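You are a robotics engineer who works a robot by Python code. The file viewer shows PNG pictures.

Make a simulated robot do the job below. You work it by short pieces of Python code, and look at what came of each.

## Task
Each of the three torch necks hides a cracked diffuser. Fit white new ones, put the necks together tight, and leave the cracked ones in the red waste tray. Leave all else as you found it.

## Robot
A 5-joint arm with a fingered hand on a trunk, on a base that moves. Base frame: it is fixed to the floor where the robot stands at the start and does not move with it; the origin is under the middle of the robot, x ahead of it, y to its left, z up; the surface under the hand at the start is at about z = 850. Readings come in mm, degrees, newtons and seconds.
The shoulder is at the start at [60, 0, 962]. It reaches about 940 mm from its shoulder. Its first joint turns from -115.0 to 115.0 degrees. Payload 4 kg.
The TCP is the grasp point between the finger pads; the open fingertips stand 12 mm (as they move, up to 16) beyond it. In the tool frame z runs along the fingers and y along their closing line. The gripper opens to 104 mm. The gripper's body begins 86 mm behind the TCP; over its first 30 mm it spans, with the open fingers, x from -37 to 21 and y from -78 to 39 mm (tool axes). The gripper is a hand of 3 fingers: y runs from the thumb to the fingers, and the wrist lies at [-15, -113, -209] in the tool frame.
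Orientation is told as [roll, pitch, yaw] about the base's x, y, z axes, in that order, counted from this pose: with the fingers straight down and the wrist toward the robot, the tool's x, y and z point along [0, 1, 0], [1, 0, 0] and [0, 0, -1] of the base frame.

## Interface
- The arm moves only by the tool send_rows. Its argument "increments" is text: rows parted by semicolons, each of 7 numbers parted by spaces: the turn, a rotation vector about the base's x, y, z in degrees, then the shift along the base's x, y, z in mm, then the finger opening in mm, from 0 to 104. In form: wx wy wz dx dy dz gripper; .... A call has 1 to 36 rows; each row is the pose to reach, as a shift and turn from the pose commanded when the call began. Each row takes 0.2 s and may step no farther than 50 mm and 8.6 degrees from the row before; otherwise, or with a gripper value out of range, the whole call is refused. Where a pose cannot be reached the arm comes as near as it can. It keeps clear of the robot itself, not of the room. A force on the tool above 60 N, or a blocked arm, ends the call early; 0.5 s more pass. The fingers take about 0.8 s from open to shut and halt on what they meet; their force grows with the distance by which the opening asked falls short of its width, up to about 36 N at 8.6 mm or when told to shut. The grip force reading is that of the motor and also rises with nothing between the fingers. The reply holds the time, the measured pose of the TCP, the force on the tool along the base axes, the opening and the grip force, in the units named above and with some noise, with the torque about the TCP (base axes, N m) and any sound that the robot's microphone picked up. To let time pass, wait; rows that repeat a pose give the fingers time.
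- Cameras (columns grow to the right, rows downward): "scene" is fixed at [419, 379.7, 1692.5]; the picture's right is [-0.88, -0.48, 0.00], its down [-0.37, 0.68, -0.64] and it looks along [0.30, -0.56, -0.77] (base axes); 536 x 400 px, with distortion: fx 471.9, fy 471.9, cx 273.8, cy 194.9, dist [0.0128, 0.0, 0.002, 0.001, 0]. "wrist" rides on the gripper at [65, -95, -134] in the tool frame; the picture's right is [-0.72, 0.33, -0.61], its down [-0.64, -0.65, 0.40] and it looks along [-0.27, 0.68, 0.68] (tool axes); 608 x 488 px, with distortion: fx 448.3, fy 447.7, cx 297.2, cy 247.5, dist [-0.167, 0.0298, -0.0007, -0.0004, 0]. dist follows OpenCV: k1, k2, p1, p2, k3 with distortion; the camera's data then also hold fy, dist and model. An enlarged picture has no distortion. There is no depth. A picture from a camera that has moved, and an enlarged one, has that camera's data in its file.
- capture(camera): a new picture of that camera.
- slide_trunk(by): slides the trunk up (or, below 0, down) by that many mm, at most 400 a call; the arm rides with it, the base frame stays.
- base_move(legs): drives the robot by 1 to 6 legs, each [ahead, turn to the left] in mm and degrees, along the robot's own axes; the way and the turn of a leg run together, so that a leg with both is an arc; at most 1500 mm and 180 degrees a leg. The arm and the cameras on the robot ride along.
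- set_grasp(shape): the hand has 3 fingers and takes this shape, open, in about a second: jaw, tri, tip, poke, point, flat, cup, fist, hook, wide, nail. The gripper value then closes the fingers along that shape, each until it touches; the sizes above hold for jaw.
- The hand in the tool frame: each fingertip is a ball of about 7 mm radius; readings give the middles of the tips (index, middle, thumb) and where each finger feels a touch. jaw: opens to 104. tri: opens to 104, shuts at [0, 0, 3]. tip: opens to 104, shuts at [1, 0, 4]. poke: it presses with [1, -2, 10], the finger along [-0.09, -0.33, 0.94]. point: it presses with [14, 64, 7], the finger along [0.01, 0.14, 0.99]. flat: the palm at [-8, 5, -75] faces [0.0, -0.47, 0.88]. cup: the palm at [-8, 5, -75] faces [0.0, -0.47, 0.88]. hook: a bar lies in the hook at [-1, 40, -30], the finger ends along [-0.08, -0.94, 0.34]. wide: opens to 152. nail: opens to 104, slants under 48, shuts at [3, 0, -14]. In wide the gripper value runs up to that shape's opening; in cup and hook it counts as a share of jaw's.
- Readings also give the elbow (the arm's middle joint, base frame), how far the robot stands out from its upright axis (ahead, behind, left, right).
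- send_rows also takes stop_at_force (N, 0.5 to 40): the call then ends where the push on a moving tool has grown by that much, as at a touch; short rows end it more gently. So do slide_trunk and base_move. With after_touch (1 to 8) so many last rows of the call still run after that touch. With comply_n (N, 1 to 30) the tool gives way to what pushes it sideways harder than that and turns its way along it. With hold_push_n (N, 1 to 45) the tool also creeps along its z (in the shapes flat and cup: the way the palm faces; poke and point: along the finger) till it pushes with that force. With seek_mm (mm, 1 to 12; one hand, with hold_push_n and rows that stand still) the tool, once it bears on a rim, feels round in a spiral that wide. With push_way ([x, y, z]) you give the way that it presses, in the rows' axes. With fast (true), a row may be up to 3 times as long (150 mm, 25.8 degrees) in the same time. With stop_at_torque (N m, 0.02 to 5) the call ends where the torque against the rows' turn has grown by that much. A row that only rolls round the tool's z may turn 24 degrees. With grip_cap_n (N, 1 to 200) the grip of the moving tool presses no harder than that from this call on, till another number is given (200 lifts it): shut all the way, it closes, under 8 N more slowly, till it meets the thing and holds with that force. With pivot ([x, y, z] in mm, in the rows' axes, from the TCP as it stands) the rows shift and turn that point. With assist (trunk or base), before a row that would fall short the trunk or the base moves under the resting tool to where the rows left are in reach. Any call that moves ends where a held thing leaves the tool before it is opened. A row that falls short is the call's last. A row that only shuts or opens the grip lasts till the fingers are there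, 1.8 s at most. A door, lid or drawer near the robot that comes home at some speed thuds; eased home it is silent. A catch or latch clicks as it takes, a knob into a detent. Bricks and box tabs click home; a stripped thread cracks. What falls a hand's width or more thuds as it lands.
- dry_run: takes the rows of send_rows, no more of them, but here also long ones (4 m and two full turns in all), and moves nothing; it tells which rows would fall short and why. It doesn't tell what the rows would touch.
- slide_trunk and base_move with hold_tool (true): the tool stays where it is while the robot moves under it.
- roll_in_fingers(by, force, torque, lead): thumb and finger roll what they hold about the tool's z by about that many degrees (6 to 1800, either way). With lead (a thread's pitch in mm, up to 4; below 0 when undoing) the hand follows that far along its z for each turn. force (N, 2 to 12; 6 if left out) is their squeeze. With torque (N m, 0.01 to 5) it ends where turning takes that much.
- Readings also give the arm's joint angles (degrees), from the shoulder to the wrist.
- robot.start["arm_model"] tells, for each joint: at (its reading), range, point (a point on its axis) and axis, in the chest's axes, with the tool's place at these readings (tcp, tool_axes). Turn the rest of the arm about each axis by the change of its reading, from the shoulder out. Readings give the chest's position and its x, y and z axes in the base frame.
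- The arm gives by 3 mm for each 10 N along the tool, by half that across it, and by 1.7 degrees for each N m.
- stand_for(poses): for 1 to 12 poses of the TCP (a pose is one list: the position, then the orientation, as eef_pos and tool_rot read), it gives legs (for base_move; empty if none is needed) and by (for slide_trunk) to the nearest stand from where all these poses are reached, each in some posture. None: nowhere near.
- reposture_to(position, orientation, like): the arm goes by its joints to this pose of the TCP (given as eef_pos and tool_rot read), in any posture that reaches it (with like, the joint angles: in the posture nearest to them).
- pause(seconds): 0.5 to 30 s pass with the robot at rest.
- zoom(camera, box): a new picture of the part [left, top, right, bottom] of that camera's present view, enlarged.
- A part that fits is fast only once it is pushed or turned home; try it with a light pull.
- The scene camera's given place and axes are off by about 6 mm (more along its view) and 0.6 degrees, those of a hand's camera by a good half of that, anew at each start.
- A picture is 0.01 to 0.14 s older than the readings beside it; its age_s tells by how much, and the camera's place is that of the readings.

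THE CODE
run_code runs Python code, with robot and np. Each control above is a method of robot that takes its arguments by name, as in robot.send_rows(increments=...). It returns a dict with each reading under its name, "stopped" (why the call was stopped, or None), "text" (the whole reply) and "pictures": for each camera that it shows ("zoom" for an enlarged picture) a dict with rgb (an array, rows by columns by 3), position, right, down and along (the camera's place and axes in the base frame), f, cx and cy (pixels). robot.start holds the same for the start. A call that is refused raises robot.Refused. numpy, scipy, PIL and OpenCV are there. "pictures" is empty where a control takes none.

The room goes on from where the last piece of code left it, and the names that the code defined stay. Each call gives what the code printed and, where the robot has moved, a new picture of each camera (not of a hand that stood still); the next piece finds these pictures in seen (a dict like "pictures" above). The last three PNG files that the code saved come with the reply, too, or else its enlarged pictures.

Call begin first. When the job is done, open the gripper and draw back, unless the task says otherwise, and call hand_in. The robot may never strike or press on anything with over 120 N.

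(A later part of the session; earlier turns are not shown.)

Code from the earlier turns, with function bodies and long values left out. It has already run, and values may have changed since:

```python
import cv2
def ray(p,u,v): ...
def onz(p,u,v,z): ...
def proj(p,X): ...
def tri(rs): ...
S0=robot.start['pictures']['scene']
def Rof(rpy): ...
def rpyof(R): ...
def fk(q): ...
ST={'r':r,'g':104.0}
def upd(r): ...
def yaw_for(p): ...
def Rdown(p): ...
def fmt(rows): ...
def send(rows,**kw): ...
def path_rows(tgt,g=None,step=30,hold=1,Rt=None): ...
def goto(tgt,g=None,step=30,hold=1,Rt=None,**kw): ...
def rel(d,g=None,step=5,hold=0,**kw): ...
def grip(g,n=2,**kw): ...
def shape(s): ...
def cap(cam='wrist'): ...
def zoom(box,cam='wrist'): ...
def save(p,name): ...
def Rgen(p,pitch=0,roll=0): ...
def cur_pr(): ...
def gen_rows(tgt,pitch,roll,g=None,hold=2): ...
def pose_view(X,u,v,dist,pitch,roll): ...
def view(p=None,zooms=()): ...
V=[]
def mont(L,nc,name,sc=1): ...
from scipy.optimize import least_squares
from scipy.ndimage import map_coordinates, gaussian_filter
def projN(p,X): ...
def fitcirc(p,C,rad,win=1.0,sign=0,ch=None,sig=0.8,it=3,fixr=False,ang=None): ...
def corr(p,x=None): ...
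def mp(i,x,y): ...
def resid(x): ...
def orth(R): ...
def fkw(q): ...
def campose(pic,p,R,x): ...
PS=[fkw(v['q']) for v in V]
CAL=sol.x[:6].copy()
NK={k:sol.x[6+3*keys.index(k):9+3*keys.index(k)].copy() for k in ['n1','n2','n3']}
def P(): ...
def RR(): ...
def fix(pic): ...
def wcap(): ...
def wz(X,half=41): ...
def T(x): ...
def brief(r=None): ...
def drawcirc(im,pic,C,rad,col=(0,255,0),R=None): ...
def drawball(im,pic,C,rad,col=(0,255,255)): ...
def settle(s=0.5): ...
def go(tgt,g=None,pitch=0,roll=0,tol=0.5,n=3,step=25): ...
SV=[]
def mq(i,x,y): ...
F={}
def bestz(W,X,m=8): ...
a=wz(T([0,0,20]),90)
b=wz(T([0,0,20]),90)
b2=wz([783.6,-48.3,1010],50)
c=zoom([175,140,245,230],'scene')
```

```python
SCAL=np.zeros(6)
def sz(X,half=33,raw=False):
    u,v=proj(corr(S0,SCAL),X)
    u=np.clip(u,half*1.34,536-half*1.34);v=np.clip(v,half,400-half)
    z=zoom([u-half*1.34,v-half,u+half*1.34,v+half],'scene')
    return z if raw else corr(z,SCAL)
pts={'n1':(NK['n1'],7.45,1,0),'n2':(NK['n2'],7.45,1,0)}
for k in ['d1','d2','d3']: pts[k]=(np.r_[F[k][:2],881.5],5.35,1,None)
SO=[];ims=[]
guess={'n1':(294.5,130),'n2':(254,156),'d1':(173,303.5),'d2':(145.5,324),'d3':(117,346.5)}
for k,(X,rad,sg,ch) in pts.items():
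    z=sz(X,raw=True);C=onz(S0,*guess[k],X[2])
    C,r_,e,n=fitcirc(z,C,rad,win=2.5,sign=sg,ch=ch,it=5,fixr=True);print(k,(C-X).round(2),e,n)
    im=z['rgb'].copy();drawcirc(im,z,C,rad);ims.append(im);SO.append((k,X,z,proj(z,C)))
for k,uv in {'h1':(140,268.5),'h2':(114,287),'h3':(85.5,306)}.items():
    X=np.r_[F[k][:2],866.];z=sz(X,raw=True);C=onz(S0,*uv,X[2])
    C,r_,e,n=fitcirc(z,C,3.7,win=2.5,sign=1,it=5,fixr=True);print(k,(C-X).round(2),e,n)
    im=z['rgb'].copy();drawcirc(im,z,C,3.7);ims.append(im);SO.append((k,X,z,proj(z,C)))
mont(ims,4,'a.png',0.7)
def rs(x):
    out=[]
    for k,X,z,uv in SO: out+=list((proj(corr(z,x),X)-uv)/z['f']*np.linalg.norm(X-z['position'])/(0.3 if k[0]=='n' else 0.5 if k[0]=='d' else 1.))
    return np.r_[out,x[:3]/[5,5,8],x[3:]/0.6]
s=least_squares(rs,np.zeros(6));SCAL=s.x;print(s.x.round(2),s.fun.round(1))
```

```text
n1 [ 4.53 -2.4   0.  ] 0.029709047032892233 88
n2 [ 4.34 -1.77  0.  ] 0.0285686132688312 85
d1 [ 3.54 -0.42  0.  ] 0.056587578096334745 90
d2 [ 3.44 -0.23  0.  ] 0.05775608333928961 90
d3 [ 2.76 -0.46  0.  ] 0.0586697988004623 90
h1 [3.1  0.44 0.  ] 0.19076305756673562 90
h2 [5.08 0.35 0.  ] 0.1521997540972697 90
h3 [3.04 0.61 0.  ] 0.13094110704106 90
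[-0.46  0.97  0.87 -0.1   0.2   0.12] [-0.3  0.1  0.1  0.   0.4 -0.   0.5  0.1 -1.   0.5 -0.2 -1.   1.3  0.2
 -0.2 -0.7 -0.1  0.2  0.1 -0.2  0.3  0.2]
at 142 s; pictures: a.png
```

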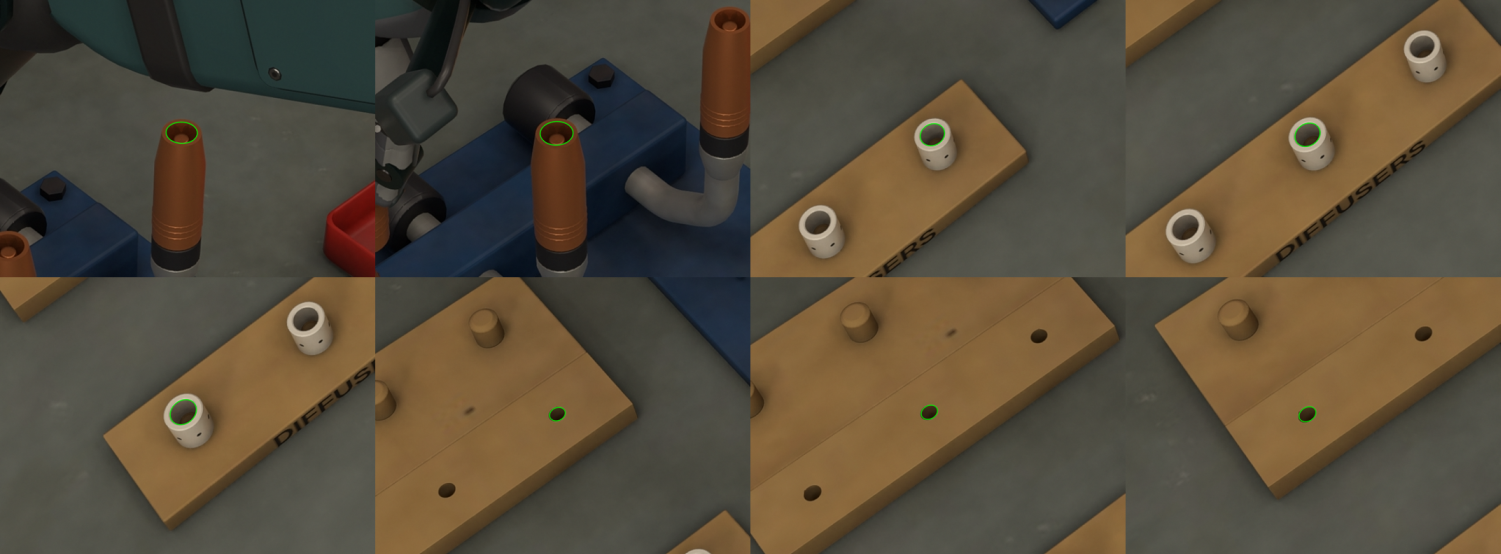

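```python
def axis_of(x): 
    a=np.array([np.tan(np.radians(x[3])),np.tan(np.radians(x[4])),1.]);return a/np.linalg.norm(a)
def model_pts(pic,x,edges):
    O=np.array(x[:3]);a=axis_of(x);Pn=[];Nn=[];Sg=[]
    d=pic['position']-O;e1=d-(d@a)*a;D=np.linalg.norm(e1);e1/=D;e2=np.cross(a,e1);H=d@a
    for e in edges:
        if e[0]=='sil':
            _,z0,r0,z1,r1,n=e[:6];k=(r1-r0)/(z1-z0)
            c=np.clip((r0+k*(H-z0))/D,-1,1);sn=np.sqrt(1-c*c)
            for sd in (1,-1):
                u=c*e1+sd*sn*e2;s=(np.arange(n)+.5)/n
                Pn.append(O+np.outer(z0+(z1-z0)*s,a)+np.outer(r0+(r1-r0)*s,u));Nn.append(np.tile(u,(n,1)));Sg+= [e[6] if len(e)>6 else 0]*n
        else:
            _,z,r,(t0,t1),n=e[:5];th=np.radians(t0+(t1-t0)*(np.arange(n)+.5)/n)
            u=np.outer(np.cos(th),e1)+np.outer(np.sin(th),e2)
            Pn.append(O+z*a+r*u);Nn.append(u);Sg+=[e[5] if len(e)>5 else 0]*n
    return np.vstack(Pn),np.vstack(Nn),np.array(Sg)
def img_normals(pic,x,edges):
    Pn,Nn,Sg=model_pts(pic,x,edges);uv=projN(pic,Pn);tan=np.zeros_like(uv);i=0
    for e in edges:
        for _ in range(2 if e[0]=='sil' else 1):
            n=e[5] if e[0]=='sil' else e[4];tan[i:i+n]=np.gradient(uv[i:i+n],axis=0);i+=n
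    nr=np.stack([tan[:,1],-tan[:,0]],1);nr/=np.linalg.norm(nr,axis=1)[:,None]
    o=projN(pic,Pn+Nn*0.1)-uv;nr*=np.sign((o*nr).sum(1))[:,None]
    return uv,nr,Sg,pic['f']/((Pn-pic['position'])@pic['along'])
def chan(pic,kind):
    im=np.array(pic['rgb'],float)
    if kind=='cu': g=(im[...,0]-im[...,2])/(im.sum(2)+30)*300
    elif kind=='red': g=(im[...,0]-im[...,1])/(im.sum(2)+30)*500
    elif kind=='blue': g=im[...,2]
    else: g=im.mean(2)
    return gaussian_filter(g,0.8)
def fitbody(pics,x0,edgef,kind='cu',wins=(3,2,1.2,0.8,0.6),prior=None,thr=2.0,name='a.png',extra=None):
    """edgef(pic_index,x)->edges ; sign +1 = channel is higher inside"""
    x=np.array(x0,float);x0=x.copy();G=[chan(p,kind) for p in pics]
    prior=np.array(prior if prior is not None else [5,5,5,8,8]+[3]*(len(x)-5),float)
    for win in wins:
        M=[]
        for j,(p,g) in enumerate(zip(pics,G)):
            uv,nr,Sg,sc=img_normals(p,x,edgef(j,x));s=np.linspace(-win,win,int(win*30)+11)
            q=uv[:,None,:]+nr[:,None,:]*(s[None,:]*sc[:,None])[...,None]
            ok=((q[...,0]>1)&(q[...,0]<g.shape[1]-2)&(q[...,1]>1)&(q[...,1]<g.shape[0]-2)).all(1)
            val=map_coordinates(g,[q[...,1],q[...,0]],order=1,mode='nearest')
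            gr=-np.gradient(val,axis=1)/((s[1]-s[0])*sc[:,None])
            gr=np.where(Sg[:,None]==0,np.abs(gr),gr*Sg[:,None])
            k=(gr*np.exp(-0.5*(s/win)**2))[:,1:-1].argmax(1)+1;ii=np.arange(len(k));ok&=gr[ii,k]>thr
            M.append((q[ii,k],nr,ok,sc))
        def f(x):
            out=[]
            for j,(p,(q,nr,ok,sc)) in enumerate(zip(pics,M)):
                uv=projN(p,model_pts(p,x,edgef(j,x))[0]);out.append((((uv-q)*nr).sum(1)/sc)[ok])
            return np.r_[np.concatenate(out),(x-x0)/prior*0.15]
        s_=least_squares(f,x,loss='cauchy',f_scale=max(0.12,win/8));x=s_.x
    ims=[]
    for j,(p,(q,nr,ok,sc)) in enumerate(zip(pics,M)):
        im=p['rgb'].copy()
        for (u,v),o in zip(projN(p,model_pts(p,x,edgef(j,x))[0]),ok):
            cv2.circle(im,(int(u*16),int(v*16)),20,(0,255,0) if o else (255,0,255),-1,cv2.LINE_AA,4)
        if extra: extra(im,p,x)
        ims.append(im)
    if name: mont(ims,min(3,len(ims)),name)
    ST['ims']=ims
    e=np.abs(s_.fun[:-len(x)])
    return x,(round(float(np.median(e)),3),int((e<0.25).sum()),len(e))
# nozzle profile from the untouched middle neck (origin = top centre)
z=sz(NK['n2']-[0,0,35]);z2=campose(V[7]['Z'][0],*PS[7],CAL)
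def nz_edges(j,x):
    L,R,tl=x[5:8] if len(x)>5 else NZ
    return [('arc',0,9.5,(100,260),16,1),('sil',0,9.5,-tl,R,8,1),('sil',-tl,R,-L,R,20,1),('arc',-L,R,(-80,80),20,1)]
x,info=fitbody([z,z2],[*NK['n2'],0,0,70,12,20],nz_edges,name='b.png');print(x.round(2),info);NZ=x[5:8].copy()
pics=[wz(T([0,0,10]),80),sz(T([0,0,10]))]
x,info=fitbody(pics,[*T([0,-2,-24.5]),0,0],nz_edges);print(x.round(2),info)
def intool(X): return RR().T@(np.array(X)-P())
print('top',intool(x[:3]).round(2),'bottom',intool(x[:3]-NZ[0]*axis_of(x)).round(2))
```

```text
[ 7.48190e+02 -1.52440e+02  1.04758e+03  7.00000e-02  3.60000e-01
  6.84000e+01  1.27200e+01  2.17200e+01] (0.053, 178, 184)
[ 781.56  -49.68 1132.72   -1.17   -1.25] (0.127, 88, 131)
top [ -1.08  -2.33 -24.7 ] bottom [ 0.71 -0.87 43.67]
at 142 s; pictures: b.png, a.png
```

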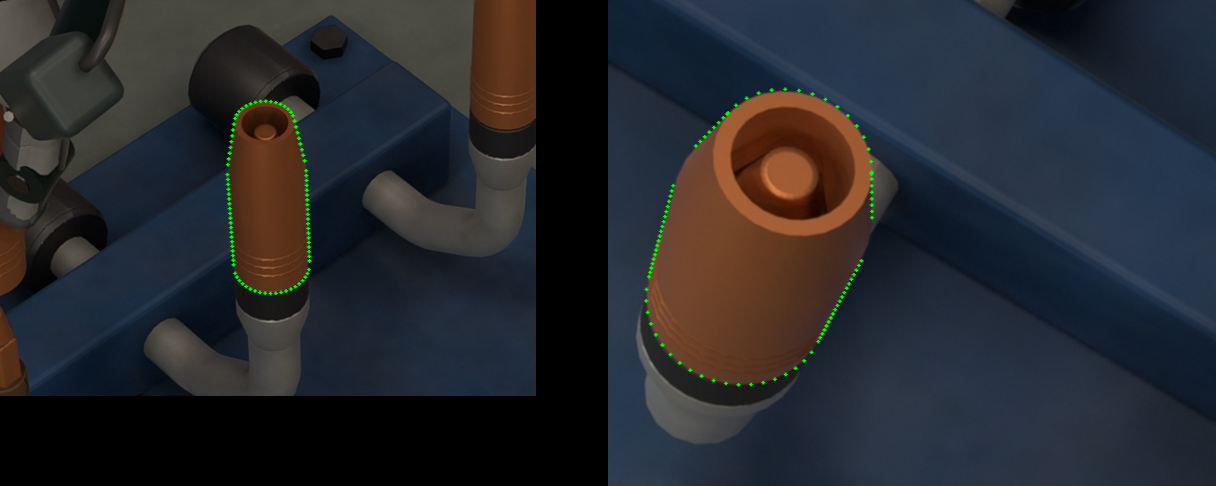

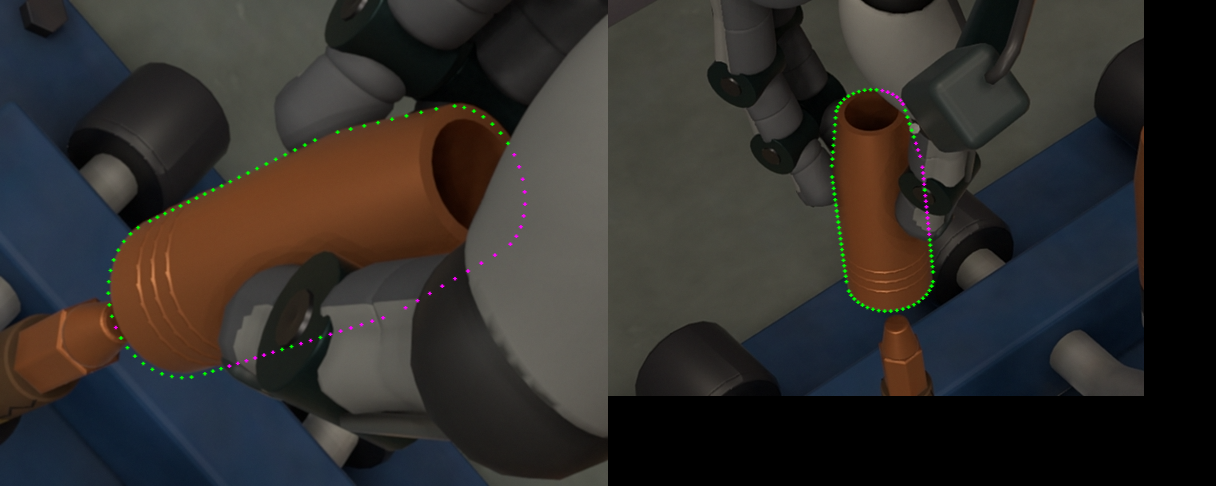

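```python
go([850,20,1115],n=0,step=20);go([945,55,1060],n=0,step=20);go([945,55,965],step=15);settle();brief()
Xp=np.array([945,55,880.])
def peg_edges(j,x):
    h,R=x[5:7]
    return [('arc',-0.8,R,(100,260),16),('sil',-1,R,-h,R,8),('arc',-h,R,(-80,80),16)]
pics=[bestz(SV[2],Xp,25),bestz(SV[1],Xp,25),sz(Xp)]
xp,info=fitbody(pics,[*Xp,0,0,14,6.5],peg_edges,kind='gray',prior=[5,5,5,.01,.01,3,1],thr=0.7,name='b.png');print(xp.round(2),info)
pics=[wz(T([0,0,25]),90),sz(T([0,0,25]))]
x,info=fitbody(pics,[*T([-1,-2.3,-24.7]),-1,-1],nz_edges,kind='red');print(x.round(2),info)
print('top',intool(x[:3]).round(2),'bottom',intool(x[:3]-NZ[0]*axis_of(x)).round(2))
```

```text
t148.8 P[944.9, 55.1, 964.7] rp[0.2, -0.2, 3.0] F[0.1, 0.09, -0.74] M[-0.01, 0.03, 0.01] w17.3 ff10.2 tips[7.4, 12.7, 3.7][-0.2, -17.3, 3.6] cz1061.7 | stop: None ['touch: [[6.8, 9.2, 4.2], [-7.2, 10.3, 4.0], [-1.9, -12.2, 3.0]]']
[943.5   56.4  880.23  -0.     0.    13.05   6.79] (0.102, 115, 144)
[ 9.4397e+02  5.3170e+01  9.9069e+02 -2.0000e-01 -1.2100e+00] (0.092, 114, 130)
top [ -1.77  -0.93 -26.01] bottom [-0.56 -0.85 42.38]
at 149 s; pictures: scene, wrist, b.png, a.png
```

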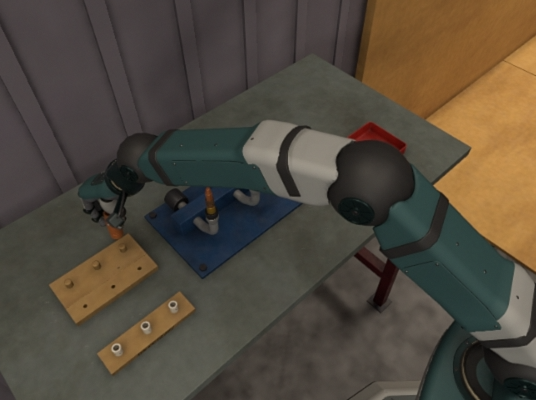

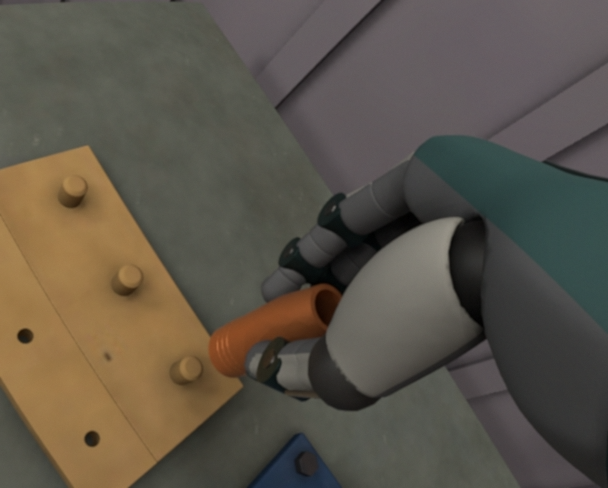

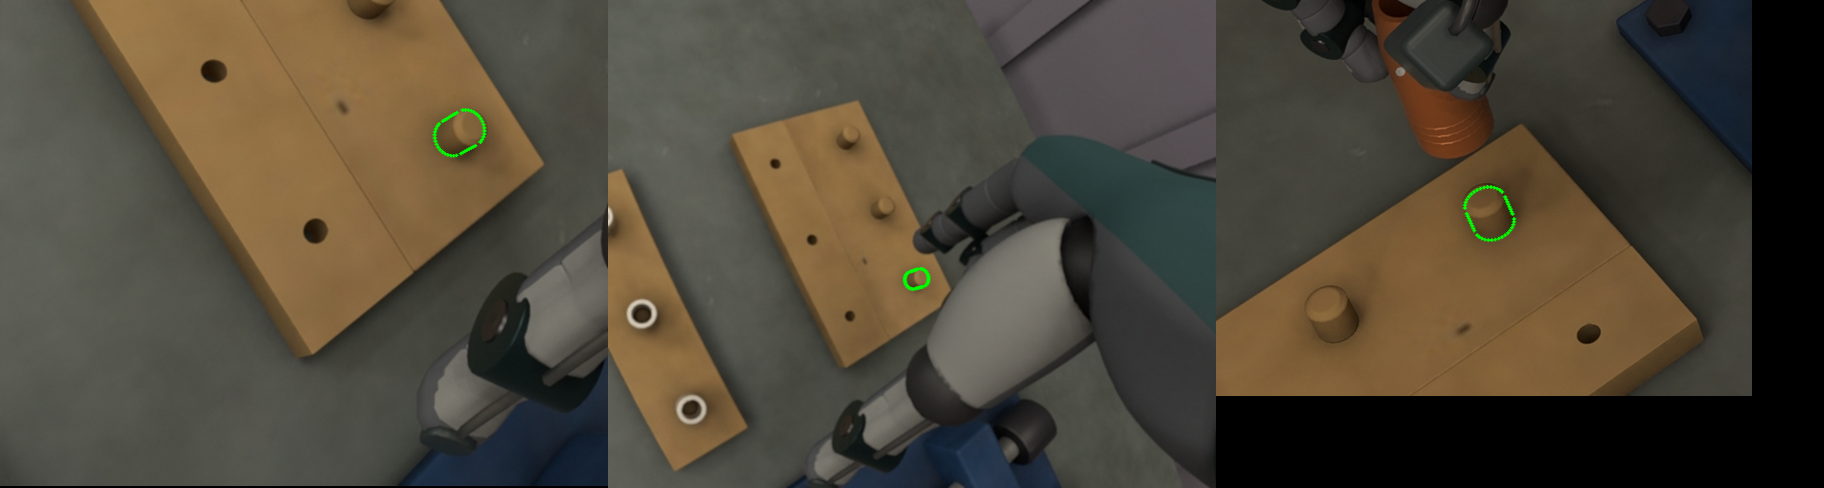

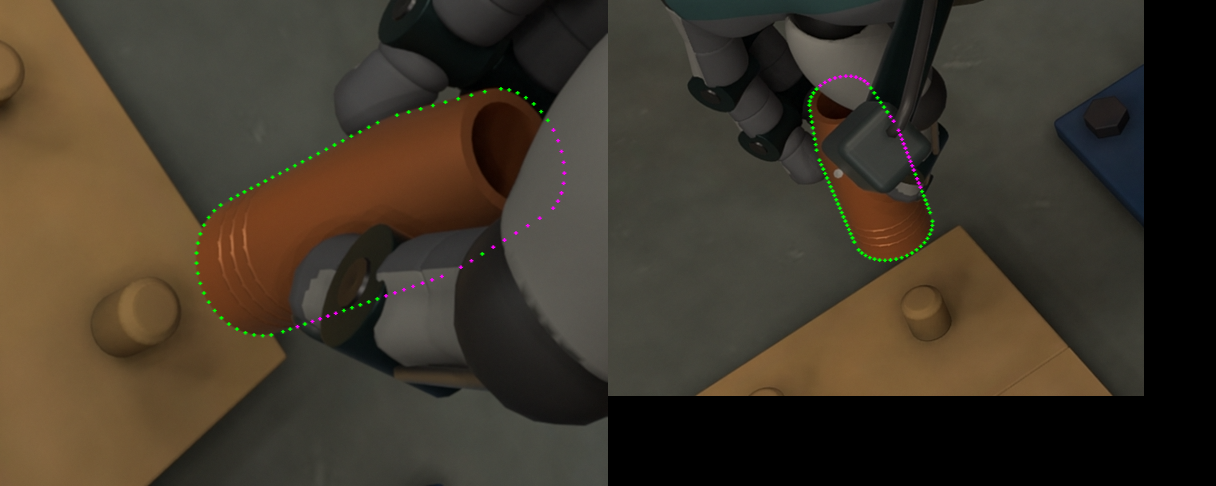

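```python
z=wz(Xp,41)
xp2,info=fitbody([z],[*xp[:3],0,0,13,6.7],peg_edges,kind='gray',prior=[5,5,.01,.01,.01,1,.3],thr=0.7,name='b.png');print(xp2.round(2),info)
PEG=(xp[:3]+xp2[:3])/2
off=RR()@np.array([0,-0.9,43.3])
go([PEG[0]-off[0],PEG[1]-off[1],930]);settle();brief()
a=wz(T([0,0,35]),70)
rel([0,0,-26],step=2,stop_at_force=4);brief();settle();brief()
b=wz(T([0,0,35]),70);mont([a,b,sz(T([0,0,25]))],3,'a.png')
```

```text
[944.67  55.23 880.23   0.     0.    14.61   6.96] (0.039, 42, 48)
t150.2 P[944.7, 56.1, 930.0] rp[-0.1, 0.2, 3.4] F[-0.29, 0.13, -1.61] M[0.0, 0.02, -0.04] w17.4 ff10.4 tips[7.4, 12.7, 3.7][-0.2, -17.3, 3.6] cz1061.7 | stop: None ['touch: [[6.0, 9.2, 3.5], [-7.9, 10.2, 4.1], [-1.7, -11.7, 2.9]]']
t153.4 P[944.7, 56.1, 907.5] rp[-0.1, 0.2, 3.4] F[0.2, 1.1, 0.7] M[-0.01, -0.01, -0.02] w15.7 ff10.0 tips[7.4, 12.7, 3.7][-0.2, -17.3, 3.6] cz1061.7 | stop: stopped in row 13: the force on the tool changed by as much as was asked; the commanded pose now lies on the row's line, as far along as the tool got ['touch: [[7.1, 8.6, 3.5], [-6.3, 10.5, 4.8], [-1.5, -11.9, 3.5]]', "stopped in row 13: the force on the tool changed by as much as was asked; the commanded pose now lies on the row's line, as far along as the tool got"]
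t153.9 P[944.7, 56.1, 907.5] rp[-0.1, 0.2, 3.4] F[0.24, 0.59, 1.26] M[-0.01, -0.04, -0.01] w15.7 ff9.8 tips[7.4, 12.7, 3.7][-0.2, -17.3, 3.6] cz1061.7 | stop: None ['touch: [[6.3, 8.9, 3.9], [-7.3, 9.8, 3.2], [-0.7, -12.3, 3.0]]']
at 154 s; pictures: scene, wrist, b.png, a.png
```

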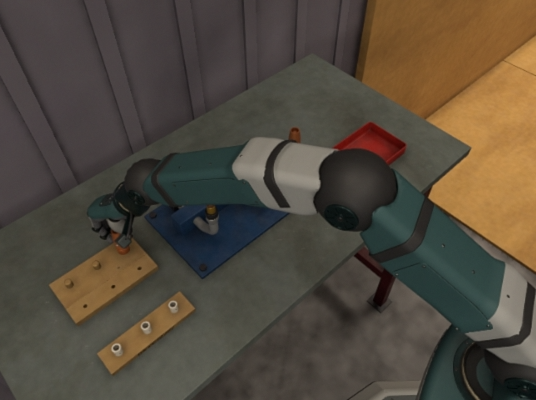

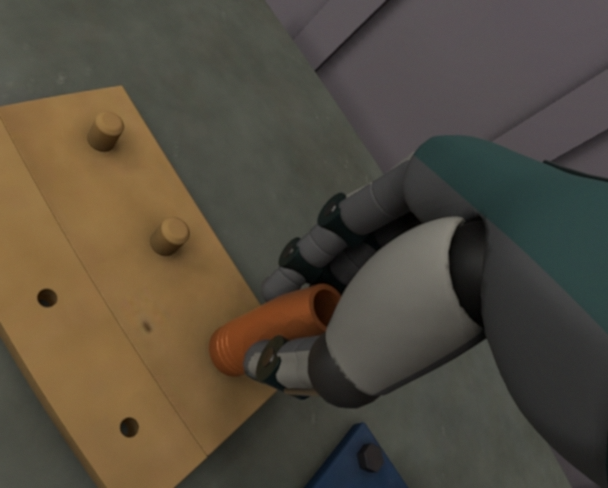

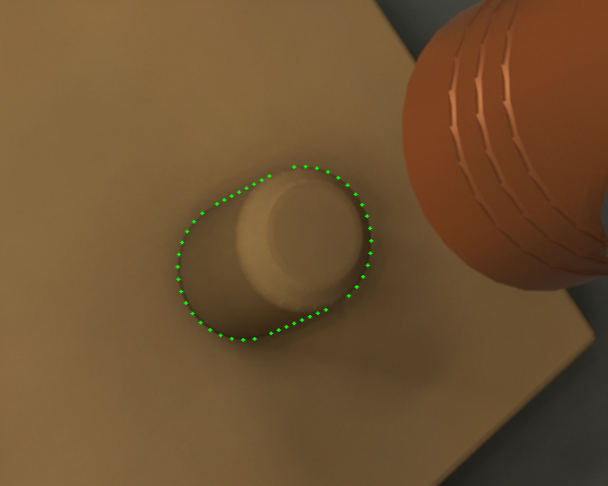

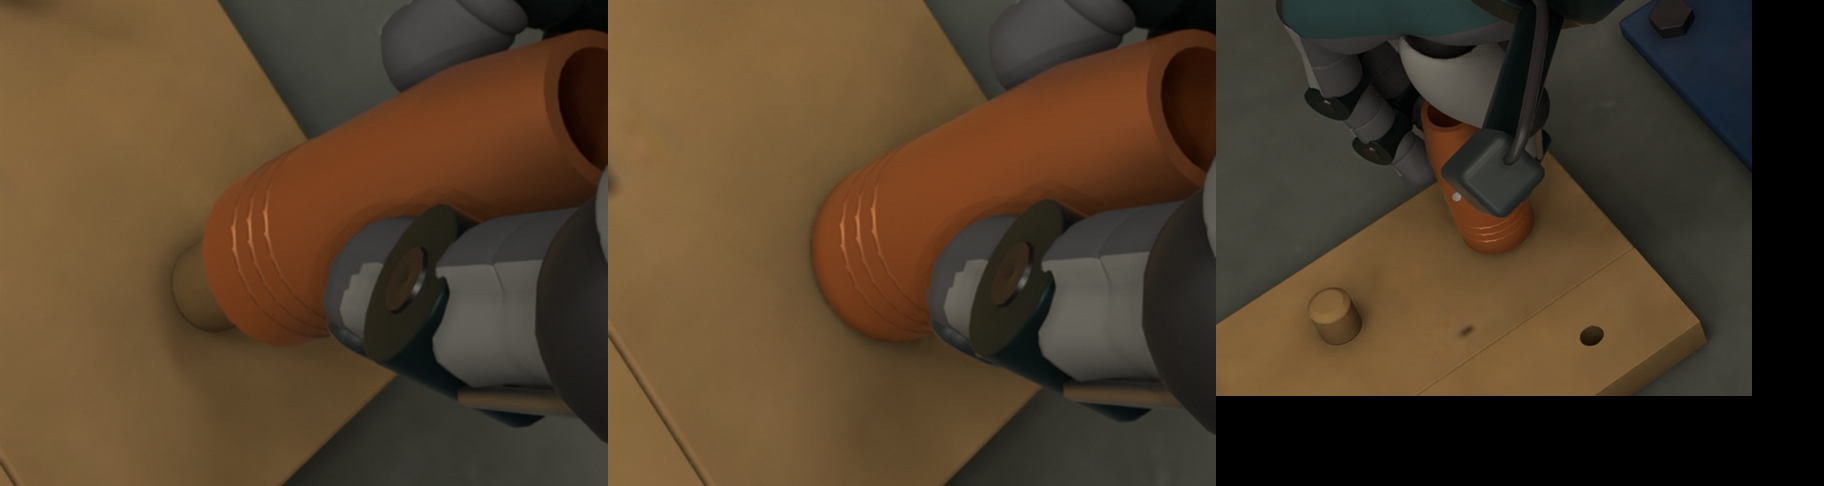

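```python
grip(28,n=2);grip(44,n=2);brief()
rel([0,0,60],step=10);brief()
go([930,50,1100],n=0);shape('tip');grip(34,n=3)
go([783.6,-48.3,1070]);settle();brief()
A=[wz([783.6,-48.3,1020],55),sz([783.6,-48.3,1015])]
ims=[]
for p in A:
    im=p['rgb'].copy()
    for zz in range(980,1051,10):
        u,v=proj(p,[783.6,-48.3,zz]);cv2.circle(im,(int(u),int(v)),2,(0,255,0),-1)
    ims.append(im)
mont(A+ims,2,'a.png')
```

```text
t156.2 P[944.7, 56.1, 907.5] rp[-0.1, 0.2, 3.4] F[0.11, 0.27, -0.09] M[0.0, 0.02, 0.01] w42.7 ff0.1 tips[9.1, 28.8, 4.9][0.3, -30.3, 3.3] cz1061.7 | stop: None 
t157.7 P[945.7, 56.1, 969.6] rp[-0.1, -0.0, 3.4] F[-0.6, 0.5, -0.3] M[0.06, -0.01, 0.02] w42.8 ff0.1 tips[9.1, 28.8, 4.9][0.3, -30.3, 3.3] cz1061.7 | stop: None 
t167.5 P[783.3, -47.7, 1071.0] rp[0.0, 0.1, -6.5] F[0.1, -0.04, 0.29] M[0.03, 0.02, 0.02] w33.9 ff0.1 tips[-0.2, 25.0, 4.0][0.3, -25.1, 3.4] cz1061.7 | stop: None
at 168 s; pictures: scene, wrist, a.png
```

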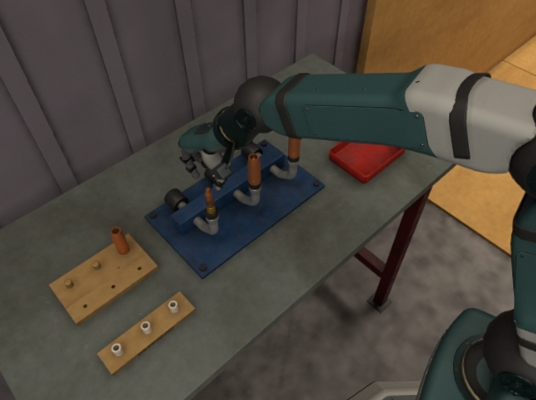

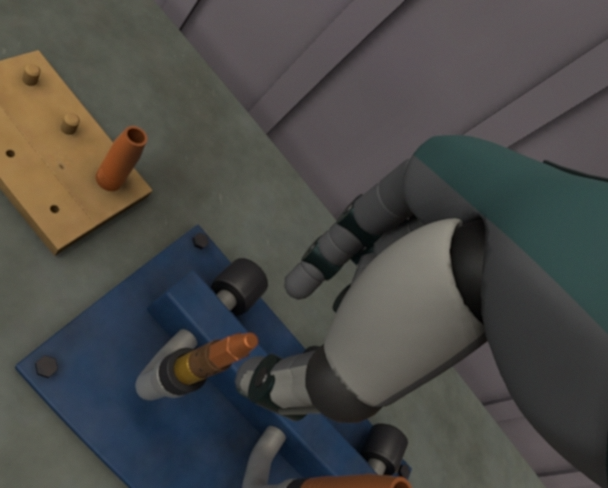

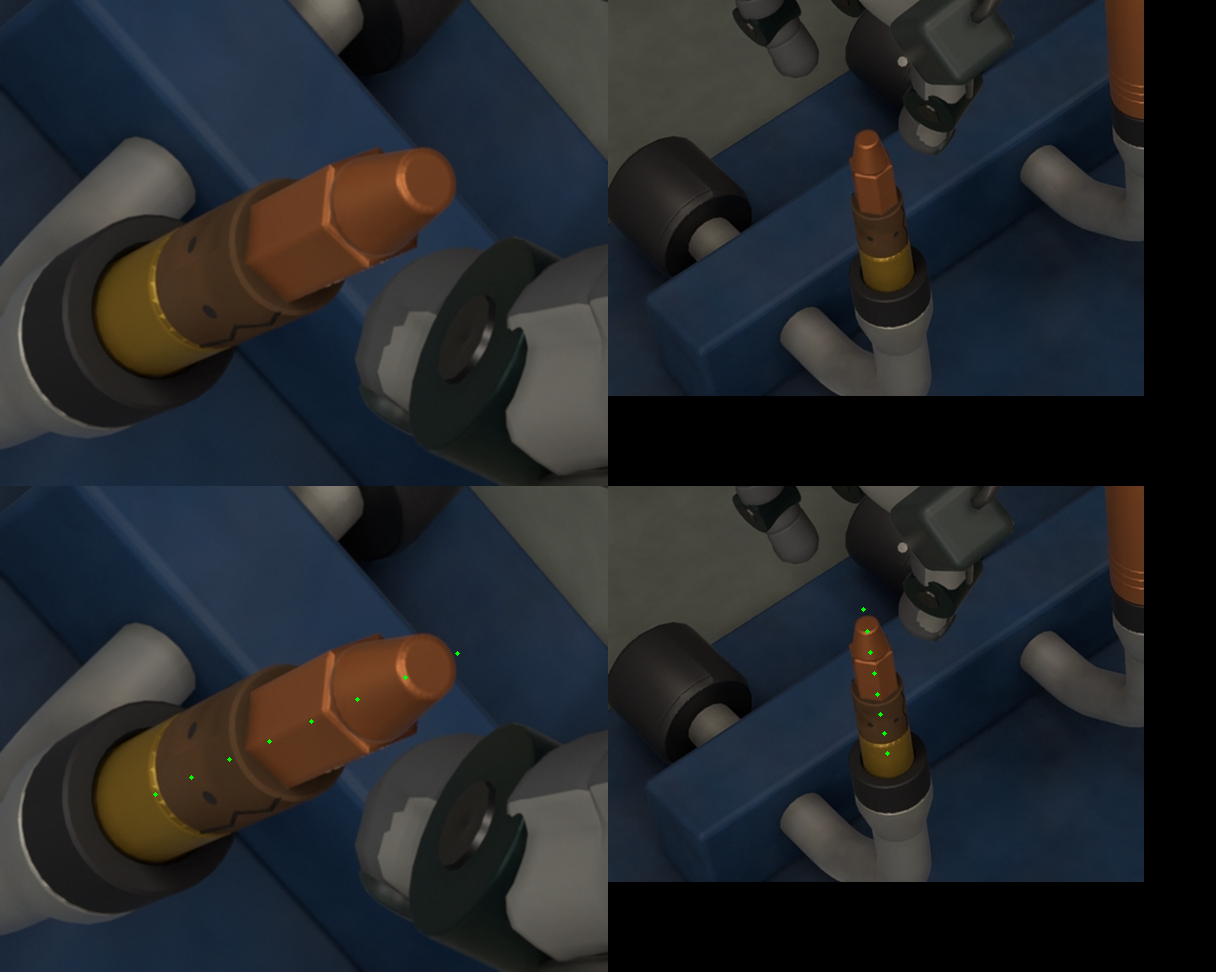

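```python
ims=[]
for p in A:
    im=p['rgb'].copy()
    for zz,rad in [(1044,3.3),(1031.5,7),(1013.5,8),(993.5,8),(979.4,8.3)]: drawcirc(im,p,[783.6,-48.3,zz],rad)
    ims.append(cv2.resize(im,None,fx=1.5,fy=1.5))
mont(ims,2,'a.png')
```

```text
at 168 s; pictures: a.png
```

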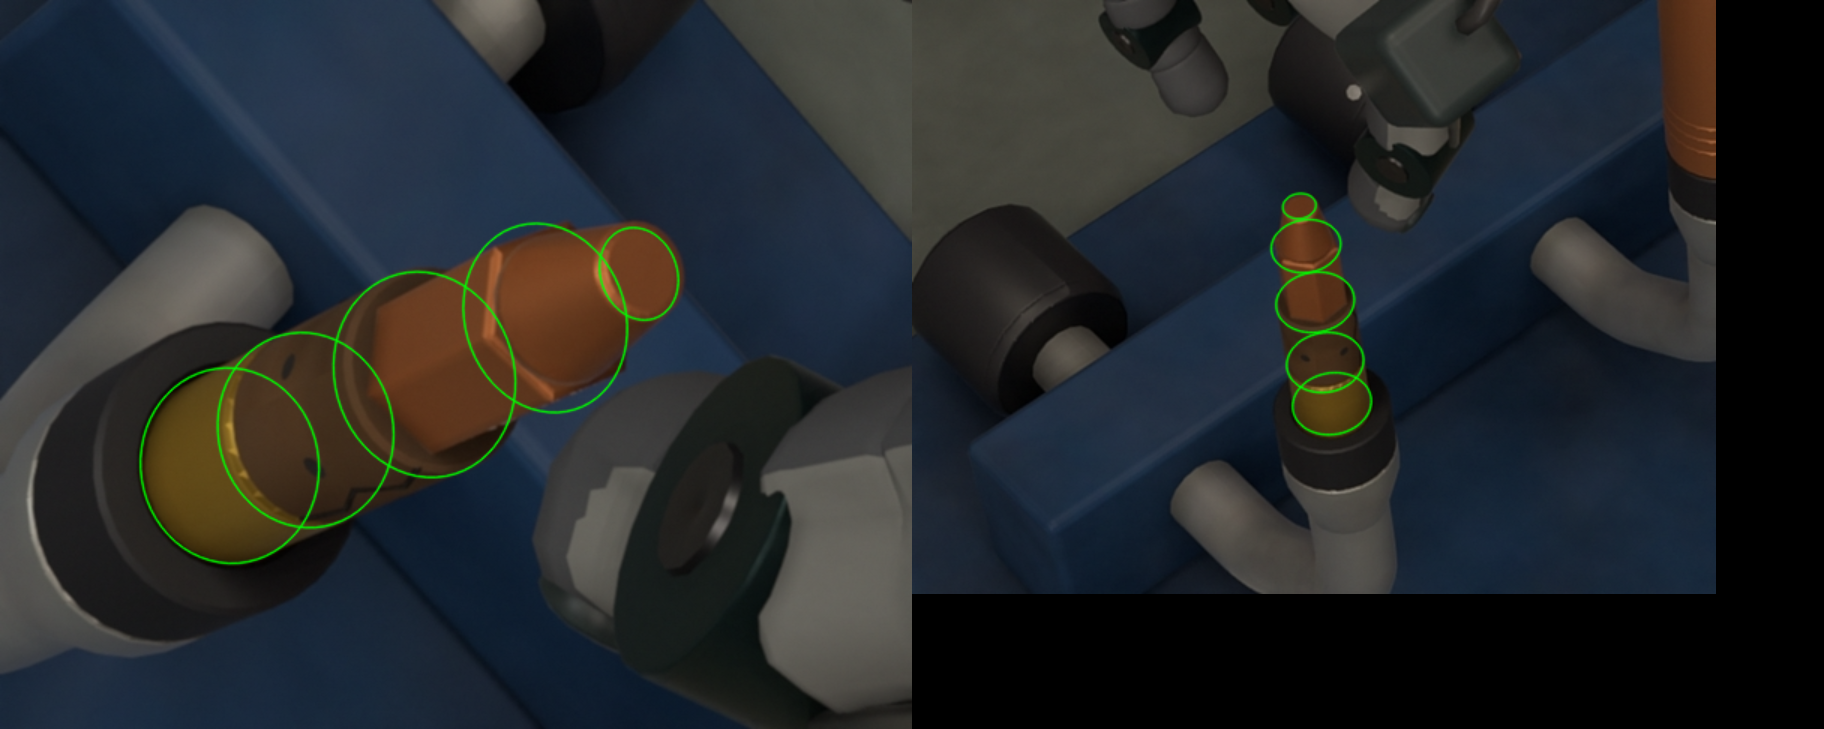

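```python
grip(22,n=3)
go([783.6,-48.3,1028.5],step=10);settle();brief()
a=wz([783.6,-48.3,1025],55);a2=sz([783.6,-48.3,1015])
r=upd(robot.roll_in_fingers(by=-360,force=8,lead=-1));brief()
settle();brief()
b=wz([783.6,-48.3,1025],55);b2=sz([783.6,-48.3,1015]);mont([a,b,a2,b2],2,'a.png')
```

```text
t172.5 P[783.5, -48.8, 1029.3] rp[-0.1, -0.0, -6.5] F[0.04, 0.25, 0.13] M[0.02, 0.0, 0.03] w21.4 ff0.1 tips[0.5, 17.8, 4.0][0.2, -19.1, 2.9] cz1061.7 | stop: None 
t176.0 P[784.3, -48.9, 1028.7] rp[-0.1, 0.1, -6.5] F[1.2, -0.04, 0.28] M[0.0, -0.03, -0.03] w7.4 ff8.2 tips[0.7, 10.2, 4.6][-0.5, -12.1, 3.4] cz1061.7 | stop: the wrist has no room to roll ['touch: [[1.0, 4.6, 3.6], -, [0.2, -6.9, 2.4]]', 'fingers rolled: 0.0', 'strokes: 0', 'stopped: the wrist has no room to roll']
t176.5 P[784.3, -48.9, 1028.7] rp[-0.1, 0.1, -6.5] F[1.22, -0.62, 0.33] M[-0.02, -0.01, -0.06] w6.3 ff10.2 tips[2.8, 9.8, 4.4][1.1, -11.7, 3.8] cz1061.8 | stop: None ['touch: [[2.7, 5.6, 5.6], -, [-0.1, -8.0, 2.5]]']
at 177 s; pictures: scene, wrist, a.png
```

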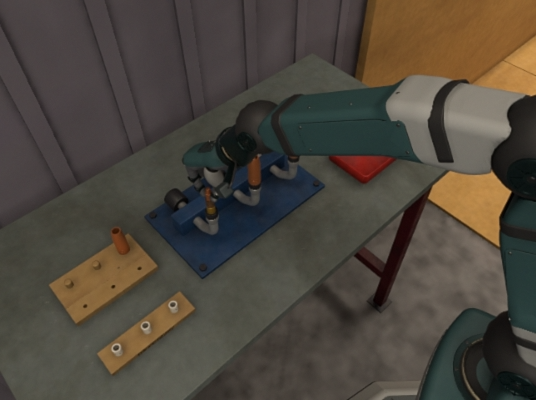

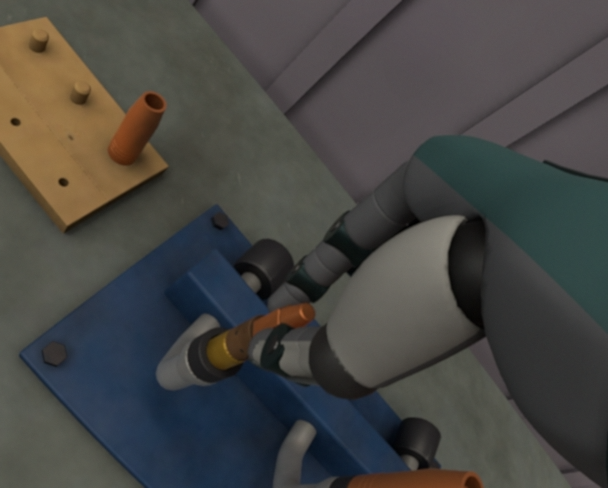

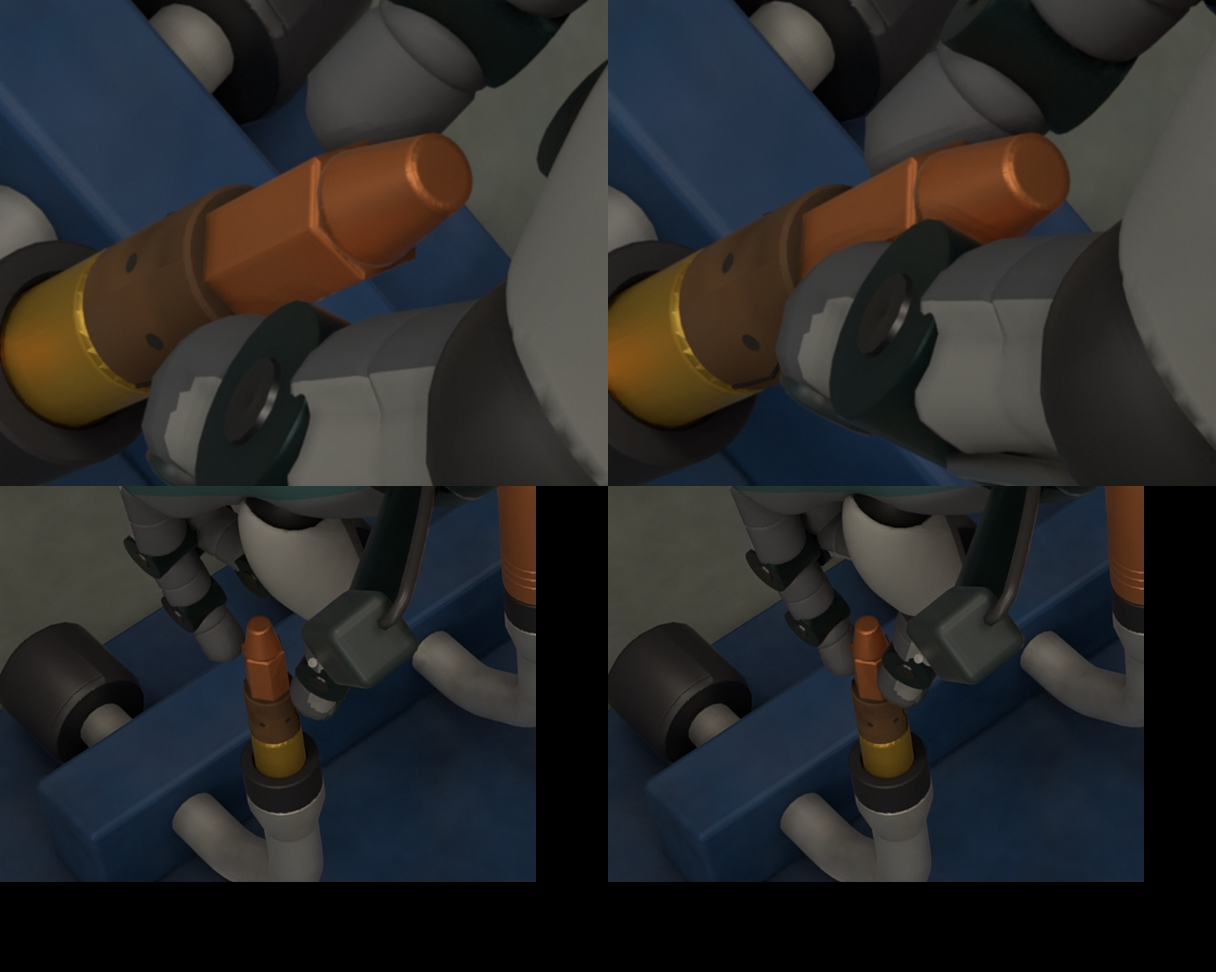

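```python
grip(20,n=3);brief()
r=upd(robot.roll_in_fingers(by=-120,force=8));brief()
settle();brief()
b=wz([783.6,-48.3,1025],55);b2=sz([783.6,-48.3,1015]);mont([a,b,a2,b2],2,'a.png')
```

```text
t177.9 P[783.7, -48.8, 1027.9] rp[-0.1, 0.2, -6.5] F[0.34, -0.12, 0.1] M[0.02, -0.02, 0.01] w21.6 ff0.1 tips[0.4, 16.8, 3.6][-0.1, -18.3, 3.4] cz1061.7 | stop: None 
t184.9 P[784.3, -48.9, 1028.7] rp[-0.1, 0.1, -6.5] F[0.2, -0.09, -0.06] M[-0.02, -0.01, 0.0] w17.1 ff0.0 tips[6.3, 13.7, 3.8][-5.3, -14.8, 3.3] cz1061.7 | stop: it turns too hard, or the strokes slip, at about 0.10 N m ['fingers rolled: -37.0', 'strokes: 2', 'stopped: it turns too hard, or the strokes slip, at about 0.10 N m']
t185.4 P[783.7, -48.8, 1027.9] rp[-0.1, 0.2, -6.5] F[-0.11, 0.05, 0.33] M[-0.02, -0.02, 0.02] w18.8 ff0.0 tips[1.1, 15.0, 4.5][0.1, -16.0, 3.1] cz1061.7 | stop: None
at 185 s; pictures: scene, wrist, a.png
```

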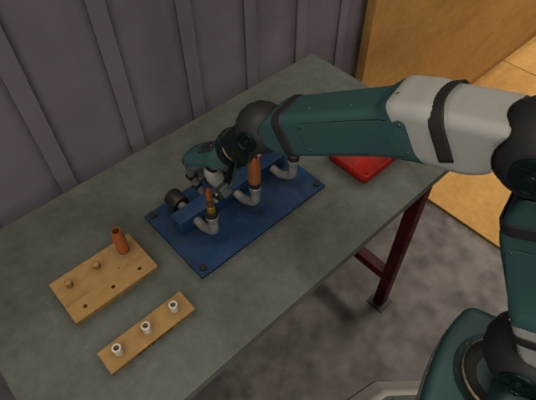

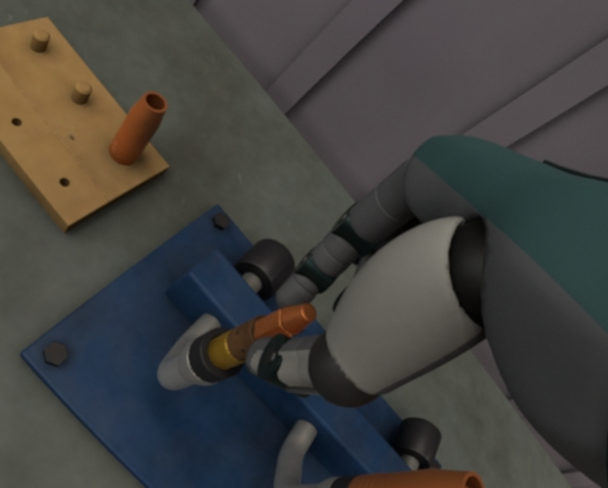

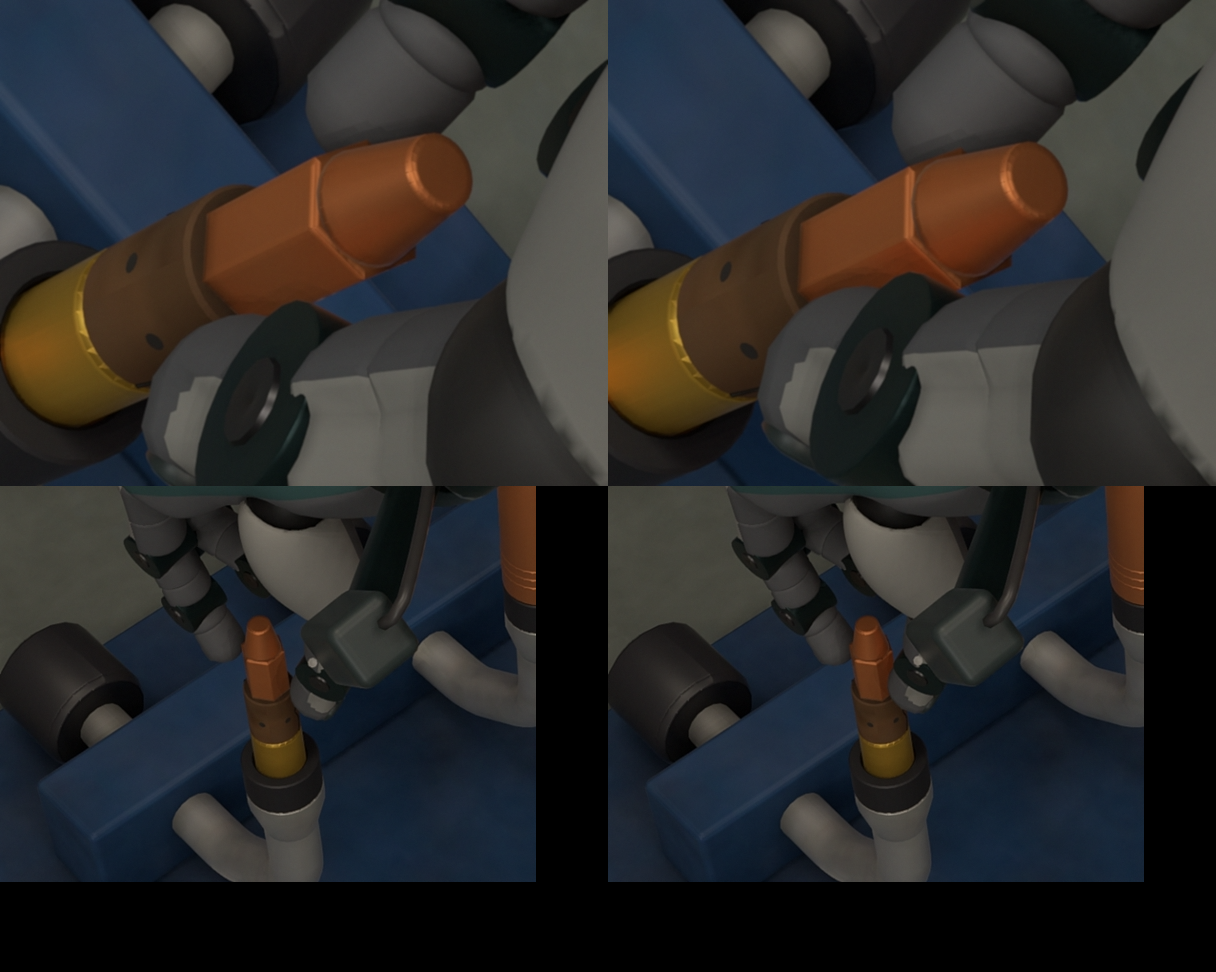

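```python
r=upd(robot.roll_in_fingers(by=-120,force=12));brief()
settle();brief()
b=wz([783.6,-48.3,1025],55);b2=sz([783.6,-48.3,1015]);mont([a,b,a2,b2],2,'a.png')
```

```text
t192.4 P[784.3, -48.9, 1028.7] rp[-0.1, 0.1, -6.5] F[0.24, -0.07, 0.16] M[-0.02, -0.01, -0.01] w14.9 ff0.1 tips[5.9, 13.5, 3.6][-4.6, -14.2, 3.2] cz1061.7 | stop: it turns too hard, or the strokes slip, at about 0.10 N m ['fingers rolled: -24.0', 'strokes: 2', 'stopped: it turns too hard, or the strokes slip, at about 0.10 N m']
t192.9 P[784.3, -48.9, 1028.7] rp[-0.1, 0.1, -6.5] F[-0.04, -0.18, 0.12] M[-0.01, -0.02, 0.0] w14.0 ff0.2 tips[-0.4, 15.5, 4.4][0.4, -16.3, 2.7] cz1061.7 | stop: None
at 193 s; pictures: scene, wrist, a.png
```

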